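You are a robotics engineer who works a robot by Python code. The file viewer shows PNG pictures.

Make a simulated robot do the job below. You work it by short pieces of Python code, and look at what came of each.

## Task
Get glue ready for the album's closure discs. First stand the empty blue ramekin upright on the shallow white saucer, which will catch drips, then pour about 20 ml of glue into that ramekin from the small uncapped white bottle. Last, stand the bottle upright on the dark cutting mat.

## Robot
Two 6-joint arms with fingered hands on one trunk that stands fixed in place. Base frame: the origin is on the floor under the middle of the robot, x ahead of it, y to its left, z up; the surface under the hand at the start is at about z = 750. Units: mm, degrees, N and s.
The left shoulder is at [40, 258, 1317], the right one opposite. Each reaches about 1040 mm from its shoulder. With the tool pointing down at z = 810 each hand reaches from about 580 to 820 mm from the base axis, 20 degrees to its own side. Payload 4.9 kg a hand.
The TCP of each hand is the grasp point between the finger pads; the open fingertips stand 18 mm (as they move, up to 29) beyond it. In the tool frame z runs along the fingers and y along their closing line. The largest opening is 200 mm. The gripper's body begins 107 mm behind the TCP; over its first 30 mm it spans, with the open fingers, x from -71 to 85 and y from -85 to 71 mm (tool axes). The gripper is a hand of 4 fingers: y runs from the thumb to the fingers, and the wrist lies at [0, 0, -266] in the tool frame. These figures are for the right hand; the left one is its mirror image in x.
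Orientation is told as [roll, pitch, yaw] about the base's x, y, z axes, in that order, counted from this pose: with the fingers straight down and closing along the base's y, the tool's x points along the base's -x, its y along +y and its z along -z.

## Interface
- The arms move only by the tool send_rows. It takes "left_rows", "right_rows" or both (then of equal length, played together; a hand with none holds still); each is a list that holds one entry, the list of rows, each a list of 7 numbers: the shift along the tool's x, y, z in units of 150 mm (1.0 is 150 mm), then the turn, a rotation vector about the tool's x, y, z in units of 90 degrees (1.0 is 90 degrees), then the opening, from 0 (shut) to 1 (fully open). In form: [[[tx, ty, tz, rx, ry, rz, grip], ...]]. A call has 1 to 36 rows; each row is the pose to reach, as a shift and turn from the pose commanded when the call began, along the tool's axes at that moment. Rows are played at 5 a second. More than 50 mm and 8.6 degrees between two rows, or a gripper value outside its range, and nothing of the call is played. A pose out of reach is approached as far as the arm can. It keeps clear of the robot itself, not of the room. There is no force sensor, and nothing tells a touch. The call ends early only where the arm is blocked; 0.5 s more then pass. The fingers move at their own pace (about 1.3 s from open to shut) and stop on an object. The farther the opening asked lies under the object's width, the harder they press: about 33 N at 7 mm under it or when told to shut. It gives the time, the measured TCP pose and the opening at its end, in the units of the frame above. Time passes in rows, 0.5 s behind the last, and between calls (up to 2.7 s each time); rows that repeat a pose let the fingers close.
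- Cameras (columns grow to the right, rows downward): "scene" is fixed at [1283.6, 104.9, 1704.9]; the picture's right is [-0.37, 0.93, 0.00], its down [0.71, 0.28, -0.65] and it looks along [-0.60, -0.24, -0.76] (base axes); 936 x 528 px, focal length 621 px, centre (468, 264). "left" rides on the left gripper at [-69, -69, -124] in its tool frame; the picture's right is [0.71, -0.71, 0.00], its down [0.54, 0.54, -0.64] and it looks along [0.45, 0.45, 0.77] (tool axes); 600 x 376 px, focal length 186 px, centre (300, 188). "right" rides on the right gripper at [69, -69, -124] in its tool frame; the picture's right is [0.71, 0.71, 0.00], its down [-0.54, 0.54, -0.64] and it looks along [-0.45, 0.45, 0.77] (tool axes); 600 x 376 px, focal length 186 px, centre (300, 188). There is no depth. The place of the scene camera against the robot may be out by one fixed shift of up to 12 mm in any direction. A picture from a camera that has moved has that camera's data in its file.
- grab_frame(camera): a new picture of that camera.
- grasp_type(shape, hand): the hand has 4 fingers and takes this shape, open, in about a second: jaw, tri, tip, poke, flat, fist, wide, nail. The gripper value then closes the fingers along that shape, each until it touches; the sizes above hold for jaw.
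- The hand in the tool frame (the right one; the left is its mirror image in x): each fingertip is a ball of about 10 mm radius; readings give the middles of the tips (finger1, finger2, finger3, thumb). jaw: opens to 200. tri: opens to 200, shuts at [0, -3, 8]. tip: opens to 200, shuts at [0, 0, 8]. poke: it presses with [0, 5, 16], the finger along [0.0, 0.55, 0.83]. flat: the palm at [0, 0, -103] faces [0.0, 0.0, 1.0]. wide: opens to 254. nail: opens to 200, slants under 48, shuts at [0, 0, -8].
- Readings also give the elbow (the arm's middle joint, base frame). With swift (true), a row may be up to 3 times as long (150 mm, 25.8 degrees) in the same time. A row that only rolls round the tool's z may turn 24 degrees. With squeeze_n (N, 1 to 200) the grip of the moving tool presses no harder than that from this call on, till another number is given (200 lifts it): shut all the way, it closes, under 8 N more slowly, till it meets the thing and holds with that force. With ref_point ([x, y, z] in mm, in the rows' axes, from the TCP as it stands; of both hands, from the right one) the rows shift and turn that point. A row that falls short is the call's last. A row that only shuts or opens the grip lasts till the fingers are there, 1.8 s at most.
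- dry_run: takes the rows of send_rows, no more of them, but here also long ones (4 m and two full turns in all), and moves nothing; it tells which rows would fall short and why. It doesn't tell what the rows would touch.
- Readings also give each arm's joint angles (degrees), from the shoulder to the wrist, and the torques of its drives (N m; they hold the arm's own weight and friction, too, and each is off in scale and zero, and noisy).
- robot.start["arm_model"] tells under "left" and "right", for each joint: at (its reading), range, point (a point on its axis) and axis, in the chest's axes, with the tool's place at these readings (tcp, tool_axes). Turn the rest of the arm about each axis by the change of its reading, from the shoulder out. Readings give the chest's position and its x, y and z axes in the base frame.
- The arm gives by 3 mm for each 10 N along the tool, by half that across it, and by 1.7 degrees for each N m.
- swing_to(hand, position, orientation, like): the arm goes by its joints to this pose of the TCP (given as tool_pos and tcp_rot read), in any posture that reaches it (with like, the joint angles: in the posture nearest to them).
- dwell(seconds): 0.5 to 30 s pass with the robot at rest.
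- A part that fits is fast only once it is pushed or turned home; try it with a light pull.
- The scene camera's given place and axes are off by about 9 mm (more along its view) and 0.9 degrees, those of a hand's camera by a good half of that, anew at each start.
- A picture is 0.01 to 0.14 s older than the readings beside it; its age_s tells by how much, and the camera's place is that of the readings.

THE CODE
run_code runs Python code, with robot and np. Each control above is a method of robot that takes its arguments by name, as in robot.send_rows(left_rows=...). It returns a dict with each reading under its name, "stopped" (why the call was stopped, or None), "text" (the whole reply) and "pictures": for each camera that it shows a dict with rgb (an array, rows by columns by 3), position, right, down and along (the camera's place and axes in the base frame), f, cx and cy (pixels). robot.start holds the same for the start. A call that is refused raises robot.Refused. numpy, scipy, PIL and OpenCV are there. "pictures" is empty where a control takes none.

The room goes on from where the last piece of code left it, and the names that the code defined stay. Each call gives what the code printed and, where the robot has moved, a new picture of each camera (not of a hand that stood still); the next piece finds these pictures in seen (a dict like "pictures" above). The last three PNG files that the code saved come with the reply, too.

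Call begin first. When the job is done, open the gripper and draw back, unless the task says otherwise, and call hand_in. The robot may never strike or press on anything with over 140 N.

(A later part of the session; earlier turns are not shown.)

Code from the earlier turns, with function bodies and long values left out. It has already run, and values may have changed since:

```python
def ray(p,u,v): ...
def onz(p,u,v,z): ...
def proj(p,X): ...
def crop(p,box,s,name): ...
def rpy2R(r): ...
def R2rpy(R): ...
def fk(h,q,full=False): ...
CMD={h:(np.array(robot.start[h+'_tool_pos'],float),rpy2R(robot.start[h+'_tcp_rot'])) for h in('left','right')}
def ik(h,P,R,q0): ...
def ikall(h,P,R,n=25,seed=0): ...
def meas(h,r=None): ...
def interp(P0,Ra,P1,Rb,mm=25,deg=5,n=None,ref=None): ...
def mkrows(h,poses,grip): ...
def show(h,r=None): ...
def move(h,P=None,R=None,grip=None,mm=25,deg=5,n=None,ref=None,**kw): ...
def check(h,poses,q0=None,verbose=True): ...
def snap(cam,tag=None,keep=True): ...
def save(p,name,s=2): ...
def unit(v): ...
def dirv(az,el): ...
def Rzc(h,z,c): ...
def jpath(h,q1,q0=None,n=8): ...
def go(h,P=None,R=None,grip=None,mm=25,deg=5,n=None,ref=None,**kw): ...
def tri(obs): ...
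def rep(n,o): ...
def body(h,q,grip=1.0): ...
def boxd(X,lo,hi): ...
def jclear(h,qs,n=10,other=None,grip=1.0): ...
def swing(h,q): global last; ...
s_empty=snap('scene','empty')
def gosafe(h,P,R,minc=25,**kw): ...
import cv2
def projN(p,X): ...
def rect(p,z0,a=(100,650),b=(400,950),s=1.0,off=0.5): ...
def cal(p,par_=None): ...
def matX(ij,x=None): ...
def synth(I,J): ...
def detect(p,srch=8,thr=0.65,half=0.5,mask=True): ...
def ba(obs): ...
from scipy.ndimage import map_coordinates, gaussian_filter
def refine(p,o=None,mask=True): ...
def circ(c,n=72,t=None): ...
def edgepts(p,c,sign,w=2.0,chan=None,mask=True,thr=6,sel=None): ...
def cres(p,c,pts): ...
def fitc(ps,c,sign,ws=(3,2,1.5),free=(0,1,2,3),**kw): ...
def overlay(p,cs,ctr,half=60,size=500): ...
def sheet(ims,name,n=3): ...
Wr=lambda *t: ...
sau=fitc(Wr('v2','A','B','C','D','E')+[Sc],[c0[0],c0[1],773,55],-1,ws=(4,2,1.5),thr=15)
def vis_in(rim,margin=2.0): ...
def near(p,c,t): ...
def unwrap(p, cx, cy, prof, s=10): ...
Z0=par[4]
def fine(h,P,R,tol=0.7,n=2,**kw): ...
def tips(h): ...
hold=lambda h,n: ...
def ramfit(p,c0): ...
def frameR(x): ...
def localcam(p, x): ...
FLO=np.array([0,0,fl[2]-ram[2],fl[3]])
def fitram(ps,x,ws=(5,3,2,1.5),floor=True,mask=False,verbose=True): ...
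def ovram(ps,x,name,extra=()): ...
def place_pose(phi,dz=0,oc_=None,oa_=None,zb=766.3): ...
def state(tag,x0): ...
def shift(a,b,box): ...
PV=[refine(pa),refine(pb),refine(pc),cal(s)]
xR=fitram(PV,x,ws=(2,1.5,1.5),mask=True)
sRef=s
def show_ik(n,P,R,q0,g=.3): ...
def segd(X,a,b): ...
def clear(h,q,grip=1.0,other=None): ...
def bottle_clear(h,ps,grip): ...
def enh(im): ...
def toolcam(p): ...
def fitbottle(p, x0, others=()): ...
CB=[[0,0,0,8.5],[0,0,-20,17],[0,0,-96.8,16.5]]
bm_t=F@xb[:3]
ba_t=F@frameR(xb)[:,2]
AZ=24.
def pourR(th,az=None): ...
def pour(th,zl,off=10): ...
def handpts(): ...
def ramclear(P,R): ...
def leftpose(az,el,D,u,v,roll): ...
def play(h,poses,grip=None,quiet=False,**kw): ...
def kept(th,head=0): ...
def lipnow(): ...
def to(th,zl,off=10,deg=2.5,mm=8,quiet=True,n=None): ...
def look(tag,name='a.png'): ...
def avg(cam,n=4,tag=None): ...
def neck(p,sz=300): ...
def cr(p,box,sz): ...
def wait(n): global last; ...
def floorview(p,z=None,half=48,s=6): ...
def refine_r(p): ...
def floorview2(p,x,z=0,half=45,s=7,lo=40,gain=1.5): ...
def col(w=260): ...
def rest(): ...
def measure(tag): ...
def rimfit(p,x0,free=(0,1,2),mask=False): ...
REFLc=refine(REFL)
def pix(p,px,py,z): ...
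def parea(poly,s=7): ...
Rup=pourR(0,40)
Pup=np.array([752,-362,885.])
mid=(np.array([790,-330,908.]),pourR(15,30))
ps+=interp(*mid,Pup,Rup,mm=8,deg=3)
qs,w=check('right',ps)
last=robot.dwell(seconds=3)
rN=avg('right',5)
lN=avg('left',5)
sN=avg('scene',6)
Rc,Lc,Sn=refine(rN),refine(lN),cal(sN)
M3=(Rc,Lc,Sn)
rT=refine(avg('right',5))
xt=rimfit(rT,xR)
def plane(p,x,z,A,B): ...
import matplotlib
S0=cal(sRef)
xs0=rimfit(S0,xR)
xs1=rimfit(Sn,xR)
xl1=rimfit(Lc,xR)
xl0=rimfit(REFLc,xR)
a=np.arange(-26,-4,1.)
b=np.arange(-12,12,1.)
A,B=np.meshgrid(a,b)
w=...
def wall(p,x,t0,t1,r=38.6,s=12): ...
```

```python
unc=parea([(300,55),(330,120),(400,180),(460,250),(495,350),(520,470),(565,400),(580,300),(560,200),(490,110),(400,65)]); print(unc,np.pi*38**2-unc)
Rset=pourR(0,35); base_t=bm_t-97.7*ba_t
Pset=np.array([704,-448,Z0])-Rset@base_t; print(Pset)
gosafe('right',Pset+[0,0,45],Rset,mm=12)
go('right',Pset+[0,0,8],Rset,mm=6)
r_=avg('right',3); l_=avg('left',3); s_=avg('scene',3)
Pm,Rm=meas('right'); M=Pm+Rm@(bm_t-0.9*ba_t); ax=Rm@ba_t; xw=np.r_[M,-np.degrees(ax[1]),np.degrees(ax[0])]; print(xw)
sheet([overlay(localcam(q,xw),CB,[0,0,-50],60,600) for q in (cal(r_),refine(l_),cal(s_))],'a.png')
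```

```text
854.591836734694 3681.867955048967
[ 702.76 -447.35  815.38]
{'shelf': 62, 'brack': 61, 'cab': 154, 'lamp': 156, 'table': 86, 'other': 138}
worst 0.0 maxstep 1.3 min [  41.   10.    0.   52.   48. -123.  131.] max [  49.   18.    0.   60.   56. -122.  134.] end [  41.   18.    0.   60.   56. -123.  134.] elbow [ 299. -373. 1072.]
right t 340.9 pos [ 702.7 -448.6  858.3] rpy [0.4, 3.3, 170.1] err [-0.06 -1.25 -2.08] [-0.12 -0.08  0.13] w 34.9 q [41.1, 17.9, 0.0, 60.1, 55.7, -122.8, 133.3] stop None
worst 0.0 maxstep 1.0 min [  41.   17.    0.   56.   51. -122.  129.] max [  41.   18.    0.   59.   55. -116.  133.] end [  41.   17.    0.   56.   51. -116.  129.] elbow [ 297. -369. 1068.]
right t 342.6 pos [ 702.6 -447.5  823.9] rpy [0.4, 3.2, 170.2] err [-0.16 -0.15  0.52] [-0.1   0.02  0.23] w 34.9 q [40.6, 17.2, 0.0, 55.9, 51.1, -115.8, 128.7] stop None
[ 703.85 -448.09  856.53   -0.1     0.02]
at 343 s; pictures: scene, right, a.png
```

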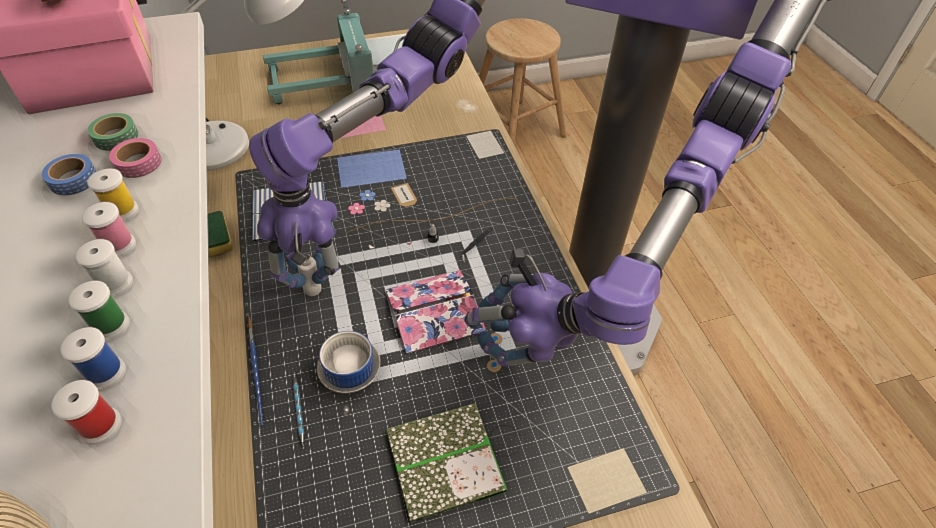

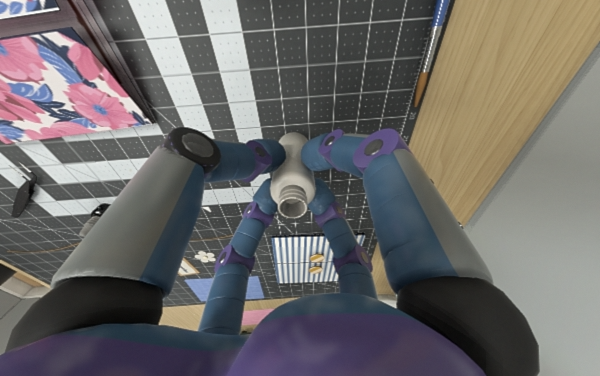

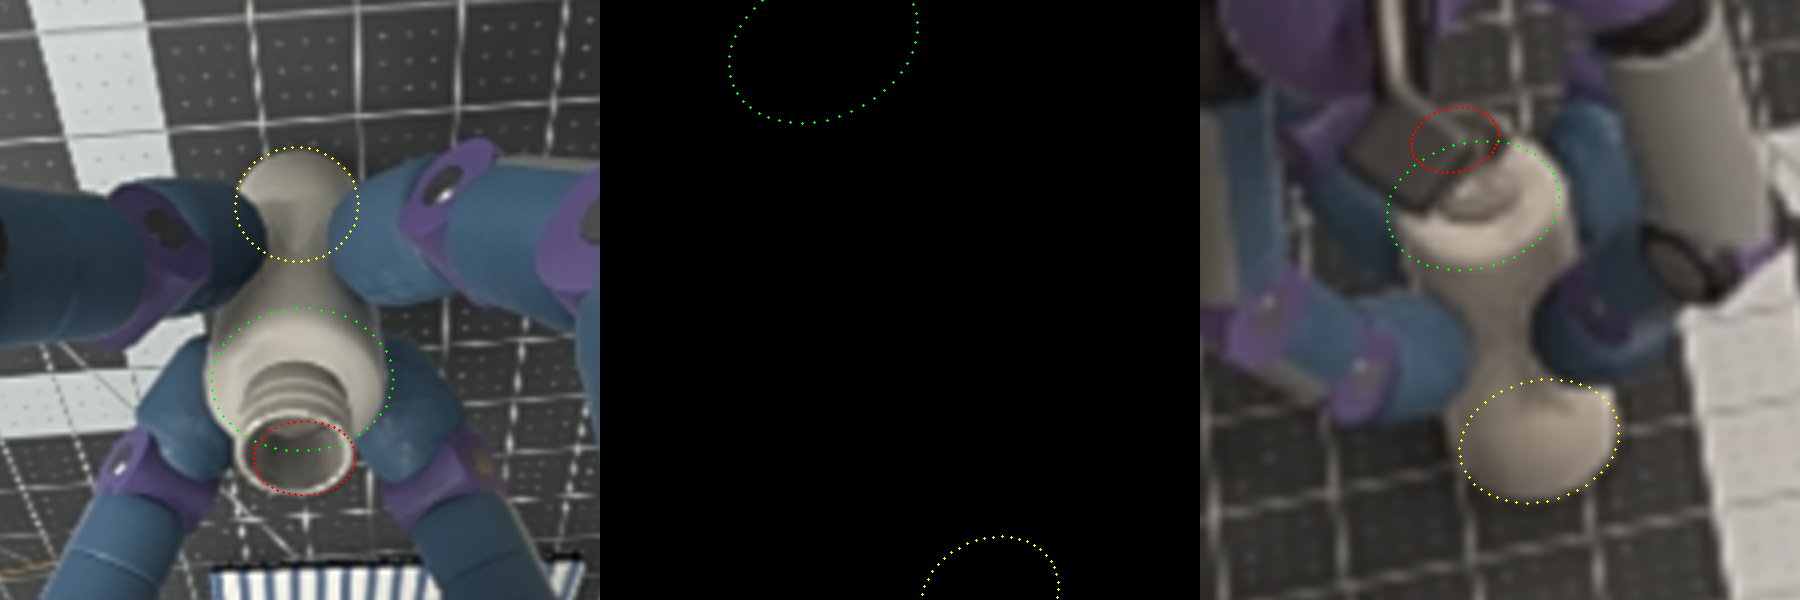

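```python
go('right',CMD['right'][0]-[0,0,6.5],n=4)
p0=snap('right',keep=False)
for i in range(4):
    go('right',CMD['right'][0]-[0,0,1.0],n=2,quiet=True)
    p1=snap('right',keep=False); sh=shift(p0,p1,(278,186,310,216)); z_=meas('right')[0][2]; print(z_,sh)
    if z_<Pset[2]+0.2 or (sh is not None and sh[1]>0.35): break
play('right',hold('right',3),0.05,squeeze_n=3,quiet=True)
play('right',hold('right',5),[0.19,0.21,0.24,0.28,0.33],quiet=True)
play('right',hold('right',3),[0.4,0.47,0.55],squeeze_n=200)
print(last['right_fingertips'])
```

```text
worst 0.0 maxstep 0.3 min [  41.   17.    0.   55.   51. -116.  128.] max [  41.   17.    0.   56.   51. -115.  129.] end [  41.   17.    0.   55.   51. -115.  128.] elbow [ 297. -368. 1067.]
right t 343.5 pos [ 704.4 -447.1  816.5] rpy [0.4, 3.3, 170.1] err [ 1.64  0.25 -0.38] [-0.12 -0.08  0.13] w 34.9 q [40.5, 17.1, 0.0, 55.1, 50.2, -114.3, 127.9] stop None
814.8 [0.07 0.14]
right t 348.7 pos [ 703.1 -448.3  815.3] rpy [0.4, 3.3, 170.1] err [ 0.34 -0.95 -0.58] [-0.12 -0.08  0.13] w 109.5 q [40.3, 17.2, 0.0, 55.2, 50.3, -114.3, 127.8] stop None
[[64.9, 0.0, 8.2], [0.1, 64.3, 8.0], [-64.1, 0.8, 8.5], [0.2, -63.6, 7.2]]
at 349 s; pictures: scene, right
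```

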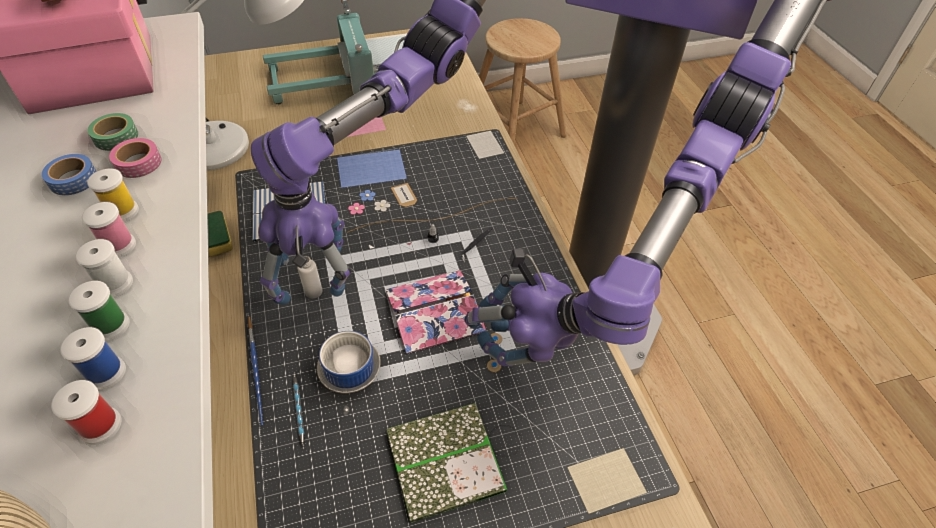

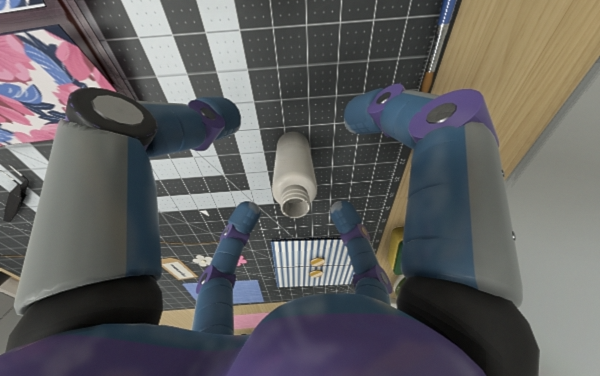

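```python
B0=np.array([704.5,-448.5,848.])
gosafe('right',CMD['right'][0]+[0,0,72],CMD['right'][1],mm=10)
gosafe('left',CMD['left'][0]+[-10,130,130],CMD['left'][1],mm=15)
Pv,Rv=np.array([770,-335,895.]),Rzc('right',dirv(5,-65),dirv(30,0))
ps=interp(*CMD['right'],Pv,Rv); print(bottle_clear('right',ps,.55))
gosafe('right',Pv,Rv,mm=15)
f1=refine(avg('right',4))
gosafe('right',[790,-300,890],Rzc('right',dirv(0,-50),dirv(15,0)+[0,0,1]),mm=15)
f2=refine(avg('right',4))
x1,x2=rimfit(f1,xR),rimfit(f2,xR); print(x1,x2)
sheet([overlay(f1,[],[845,-290,790],85,750),overlay(f2,[],[845,-290,790],85,750)],'a.png',2)
sheet([floorview2(f1,x1,3,gain=1.3),floorview2(f2,x2,3,gain=1.3)],'b.png',2)
```

```text
{'shelf': 40, 'brack': 51, 'cab': 140, 'lamp': 154, 'table': 63, 'other': 184}
worst 0.0 maxstep 1.8 min [  41.   17.    0.   56.   52. -128.  129.] max [  42.   18.    0.   62.   60. -116.  137.] end [  42.   18.    0.   62.   60. -128.  137.] elbow [ 303. -376. 1077.]
right t 350.7 pos [ 700.6 -448.5  887.4] rpy [0.6, 3.3, 170.0] err [-2.16 -1.15 -0.48] [-0.31 -0.05  0.02] w 109.6 q [41.9, 18.5, 0.0, 62.9, 59.4, -128.3, 137.0] stop None
{'shelf': 413, 'brack': 454, 'cab': 609, 'lamp': 638, 'table': 74, 'other': 215}
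worst 0.0 maxstep 4.3 min [  45.  -12.    0.   33.   72. -135.   67.] max [  50.   -3.    0.   61.   98. -103.   96.] end [  45.   -3.    0.   61.   98. -135.   96.] elbow [ 327.  241. 1076.]
left t 353.8 pos [686.3  38.7 973.4] rpy [-34.4, -35.5, -49.1] err [-0.24  1.01  0.03] [-0.31 -0.26  0.27] w 30.7 q [44.9, -2.4, 0.0, 60.7, 98.3, -134.8, 95.4] stop None
16
{'shelf': 49, 'brack': 58, 'cab': 154, 'lamp': 161, 'table': 96, 'other': 216}
worst 0.0 maxstep 3.2 min [  34.   10.    0.   64.   44. -126.  133.] max [  41.   18.    0.   76.   58. -103.  137.] end [  34.   10.    0.   76.   44. -103.  133.] elbow [ 274. -322. 1031.]
right t 355.9 pos [ 770.6 -335.6  894.1] rpy [-8.1, 23.4, 165.4] err [ 0.6 -0.6 -0.9] [ 0.08  0.32 -0.12] w 109.6 q [34.3, 9.9, 0.0, 75.2, 44.1, -102.8, 132.8] stop None
{'shelf': 127, 'brack': 133, 'cab': 241, 'lamp': 215, 'table': 84, 'other': 181}
worst 0.0 maxstep 3.7 min [ 26.   5.   0.  77.  29. -99. 135.] max [ 33.   9.   0.  83.  42. -81. 147.] end [ 26.   5.   0.  83.  29. -81. 147.] elbow [ 232. -292.  997.]
right t 357.5 pos [ 789.5 -301.   889.3] rpy [-25.4, 32.0, 138.1] err [-0.5 -1.  -0.7] [ 0.04  0.   -0.09] w 109.6 q [25.9, 5.3, 0.0, 82.7, 28.7, -81.3, 147.0] stop None
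[ 830.83 -296.11  813.26    0.12   -1.7 ] [ 830.81 -296.06  813.53    0.12   -1.7 ]
at 358 s; pictures: scene, right, left, a.png, b.png
```

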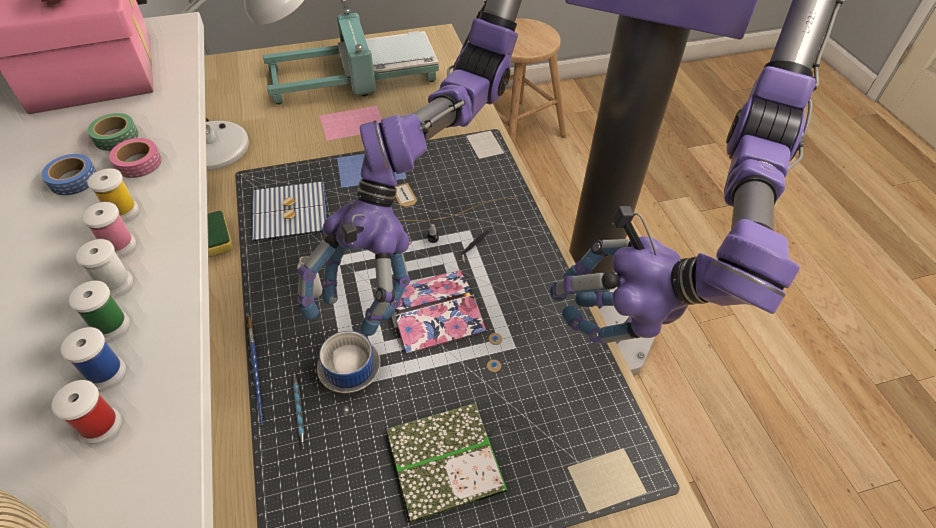

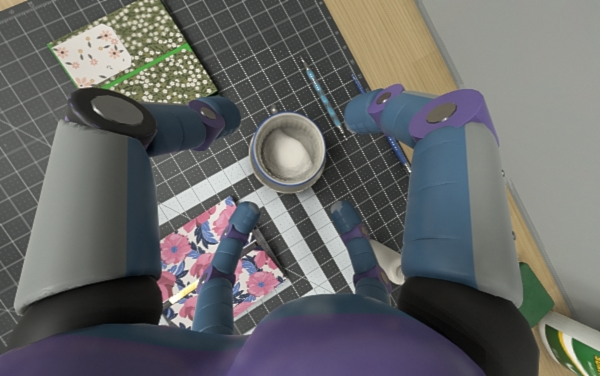

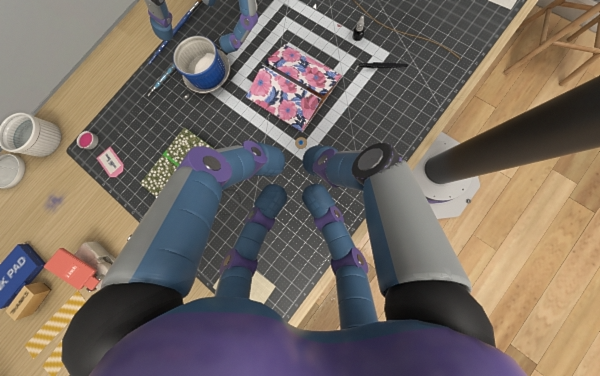

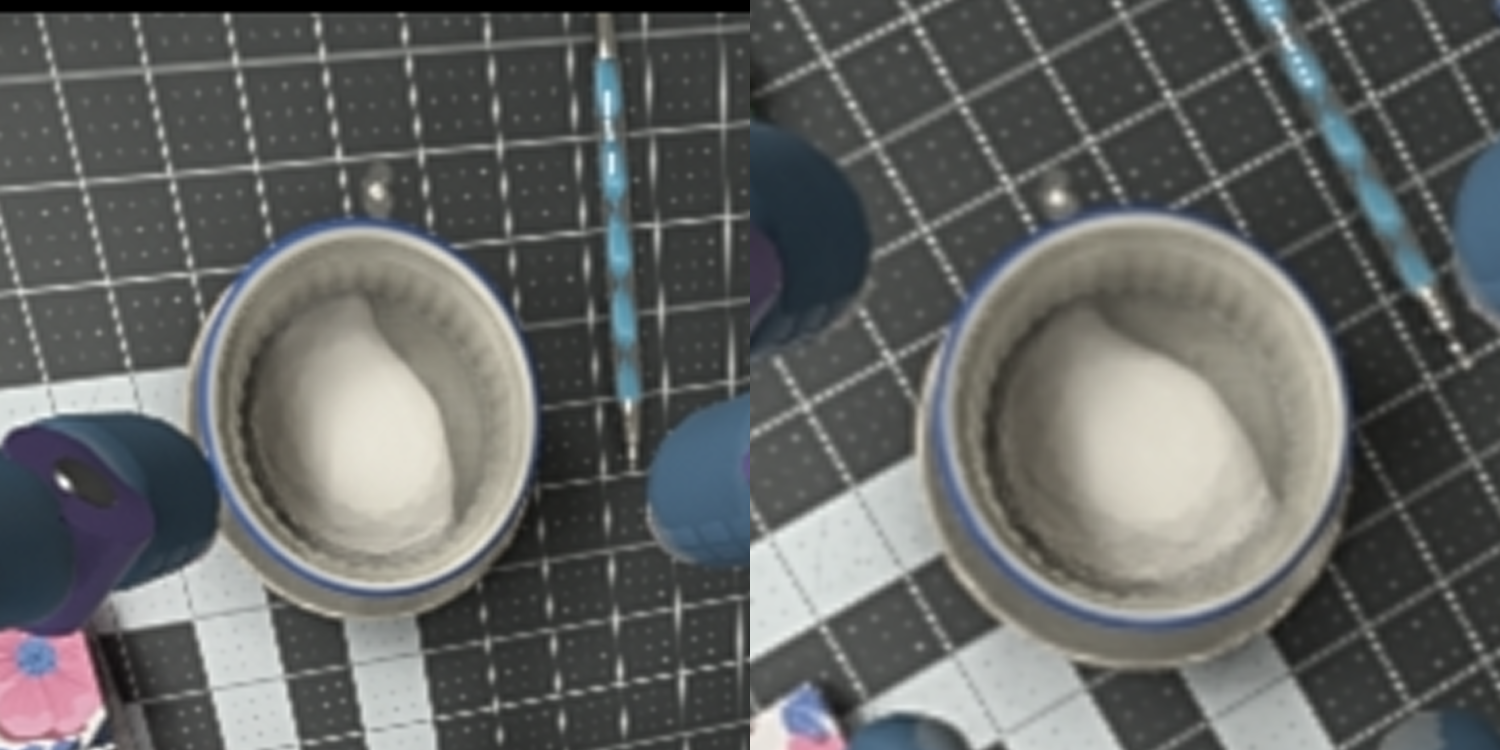

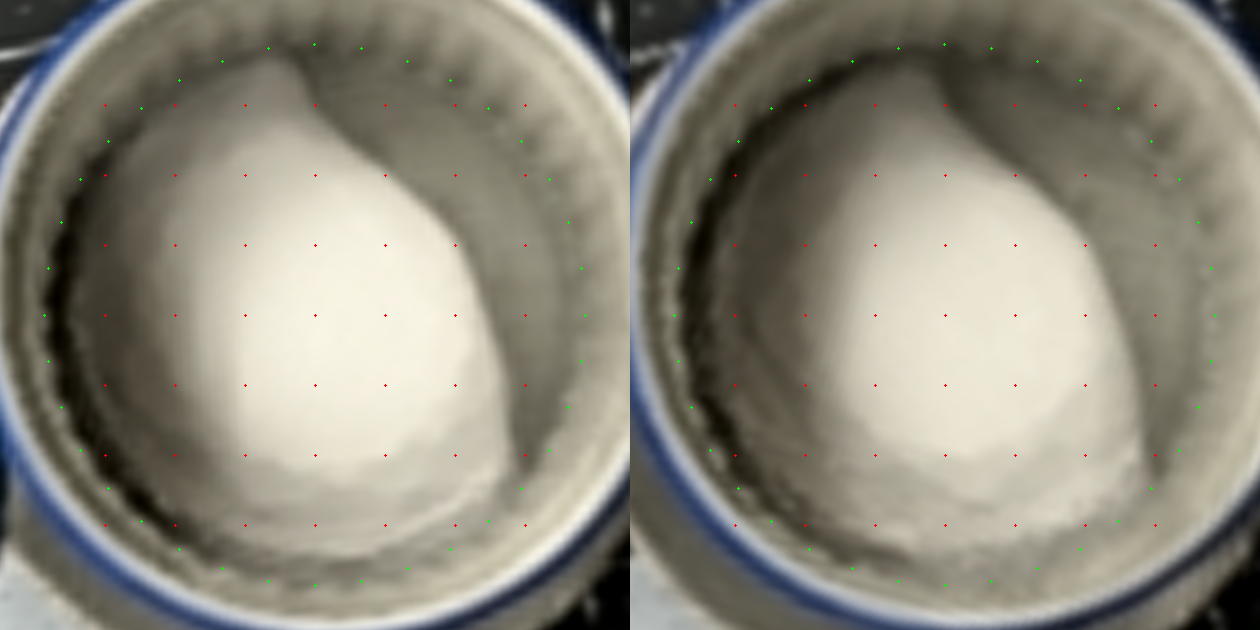

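```python
Pv,Rv=np.array([600,-300,1010.]),Rzc('right',dirv(0,-45),dirv(15,0)+[0,0,1])
print(bottle_clear('right',interp(*CMD['right'],Pv,Rv),.55))
gosafe('right',Pv,Rv,mm=20)
gosafe('left',CMD['left'][0]+[0,150,20],CMD['left'][1],mm=20)
play('right',hold('right',2),1.0,quiet=True); play('left',hold('left',2),1.0,quiet=True)
last=robot.dwell(seconds=3)
sF=avg('scene',4)
sheet([cr(s_empty,(200,120,700,528),(850,694)),cr(sF,(200,120,700,528),(850,694))],'a.png',2)
SF=cal(sF); xf=fitram([SF],xR,ws=(1.5,1.5),floor=False)
Bf=np.array([704.5,-448.5,848.])
rF=cal(snap('right','final'))
sheet([overlay(q,[[*Bf,8.5],[*Bf[:2],828,17],[*Bf[:2],Z0,16.5]],Bf-[0,0,48],65,500) for q in (SF,rF)]+[overlay(SF,[sau],[*sau[:2],790],75,500)],'b.png')
```

```text
78
{'shelf': 194, 'brack': 203, 'cab': 290, 'lamp': 212, 'table': 97, 'other': 179}
worst 0.0 maxstep 4.7 min [   4.    6.    0.   87.   30. -105.  148.] max [ 24.  16.   0. 129.  45. -84. 168.] end [   4.   16.    0.  129.   45. -105.  168.] elbow [  96. -363.  962.]
right t 360.4 pos [ 600.4 -301.9 1008.7] rpy [-29.3, 35.9, 135.8] err [ 0.4 -1.9 -1.3] [-0.28 -0.06 -0.18] w 109.6 q [3.5, 16.1, 0.0, 128.9, 44.4, -104.3, 167.2] stop None
{'shelf': 470, 'brack': 540, 'cab': 708, 'lamp': 722, 'table': 191, 'other': 232}
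worst 0.0 maxstep 2.6 min [  45.   -1.    0.   59.  101. -147.   97.] max [  47.   12.    0.   61.  118. -137.  100.] end [  47.   12.    0.   59.  118. -147.  100.] elbow [ 330.  334. 1092.]
left t 362.5 pos [685.2 188.6 991.2] rpy [-34.6, -35.4, -49.2] err [-1.34  0.91 -2.17] [-0.34 -0.07  0.05] w 30.7 q [46.7, 11.9, 0.0, 58.9, 118.0, -146.7, 99.8] stop None
ram [ 830.21 -296.08  813.55   -0.65   -1.72] axis [-0.03  0.01  1.  ] [71, 26] 0.12
at 369 s; pictures: scene, right, left, a.png, b.png
```

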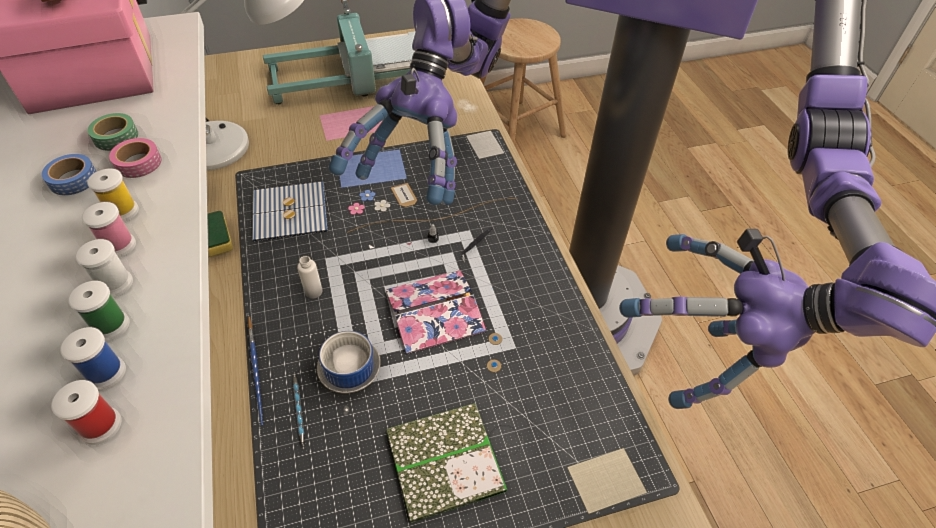

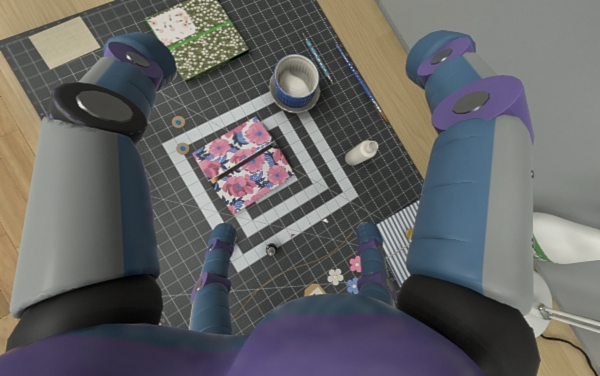

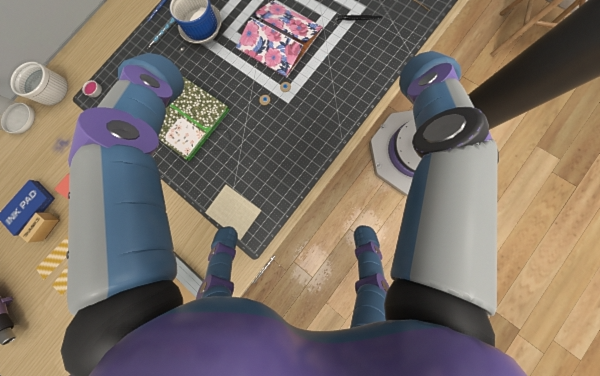

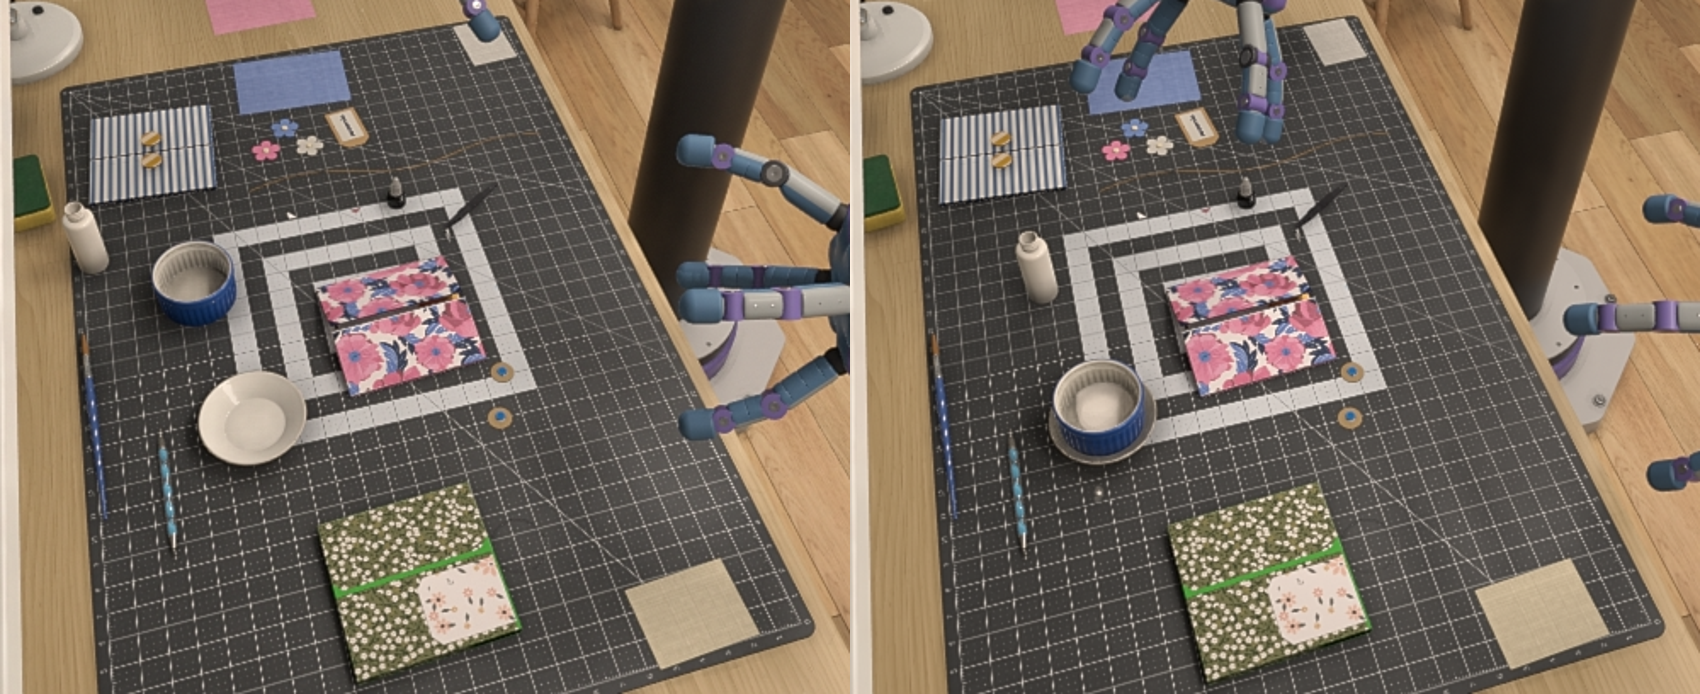

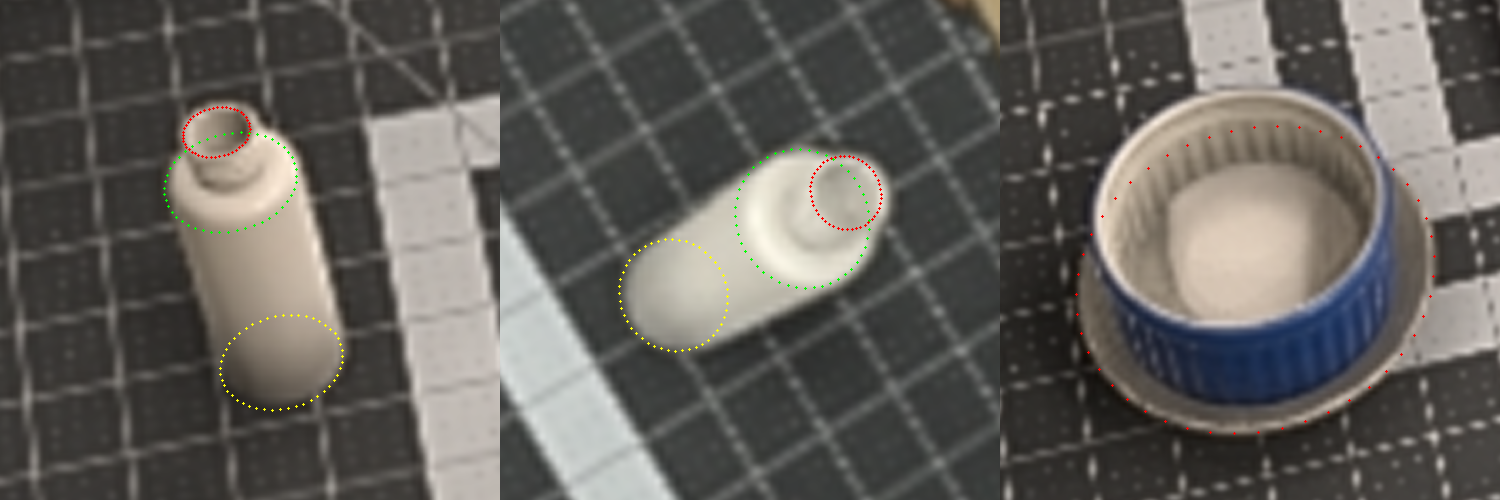

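Request:
hand_in()

```text
Handed in.
```

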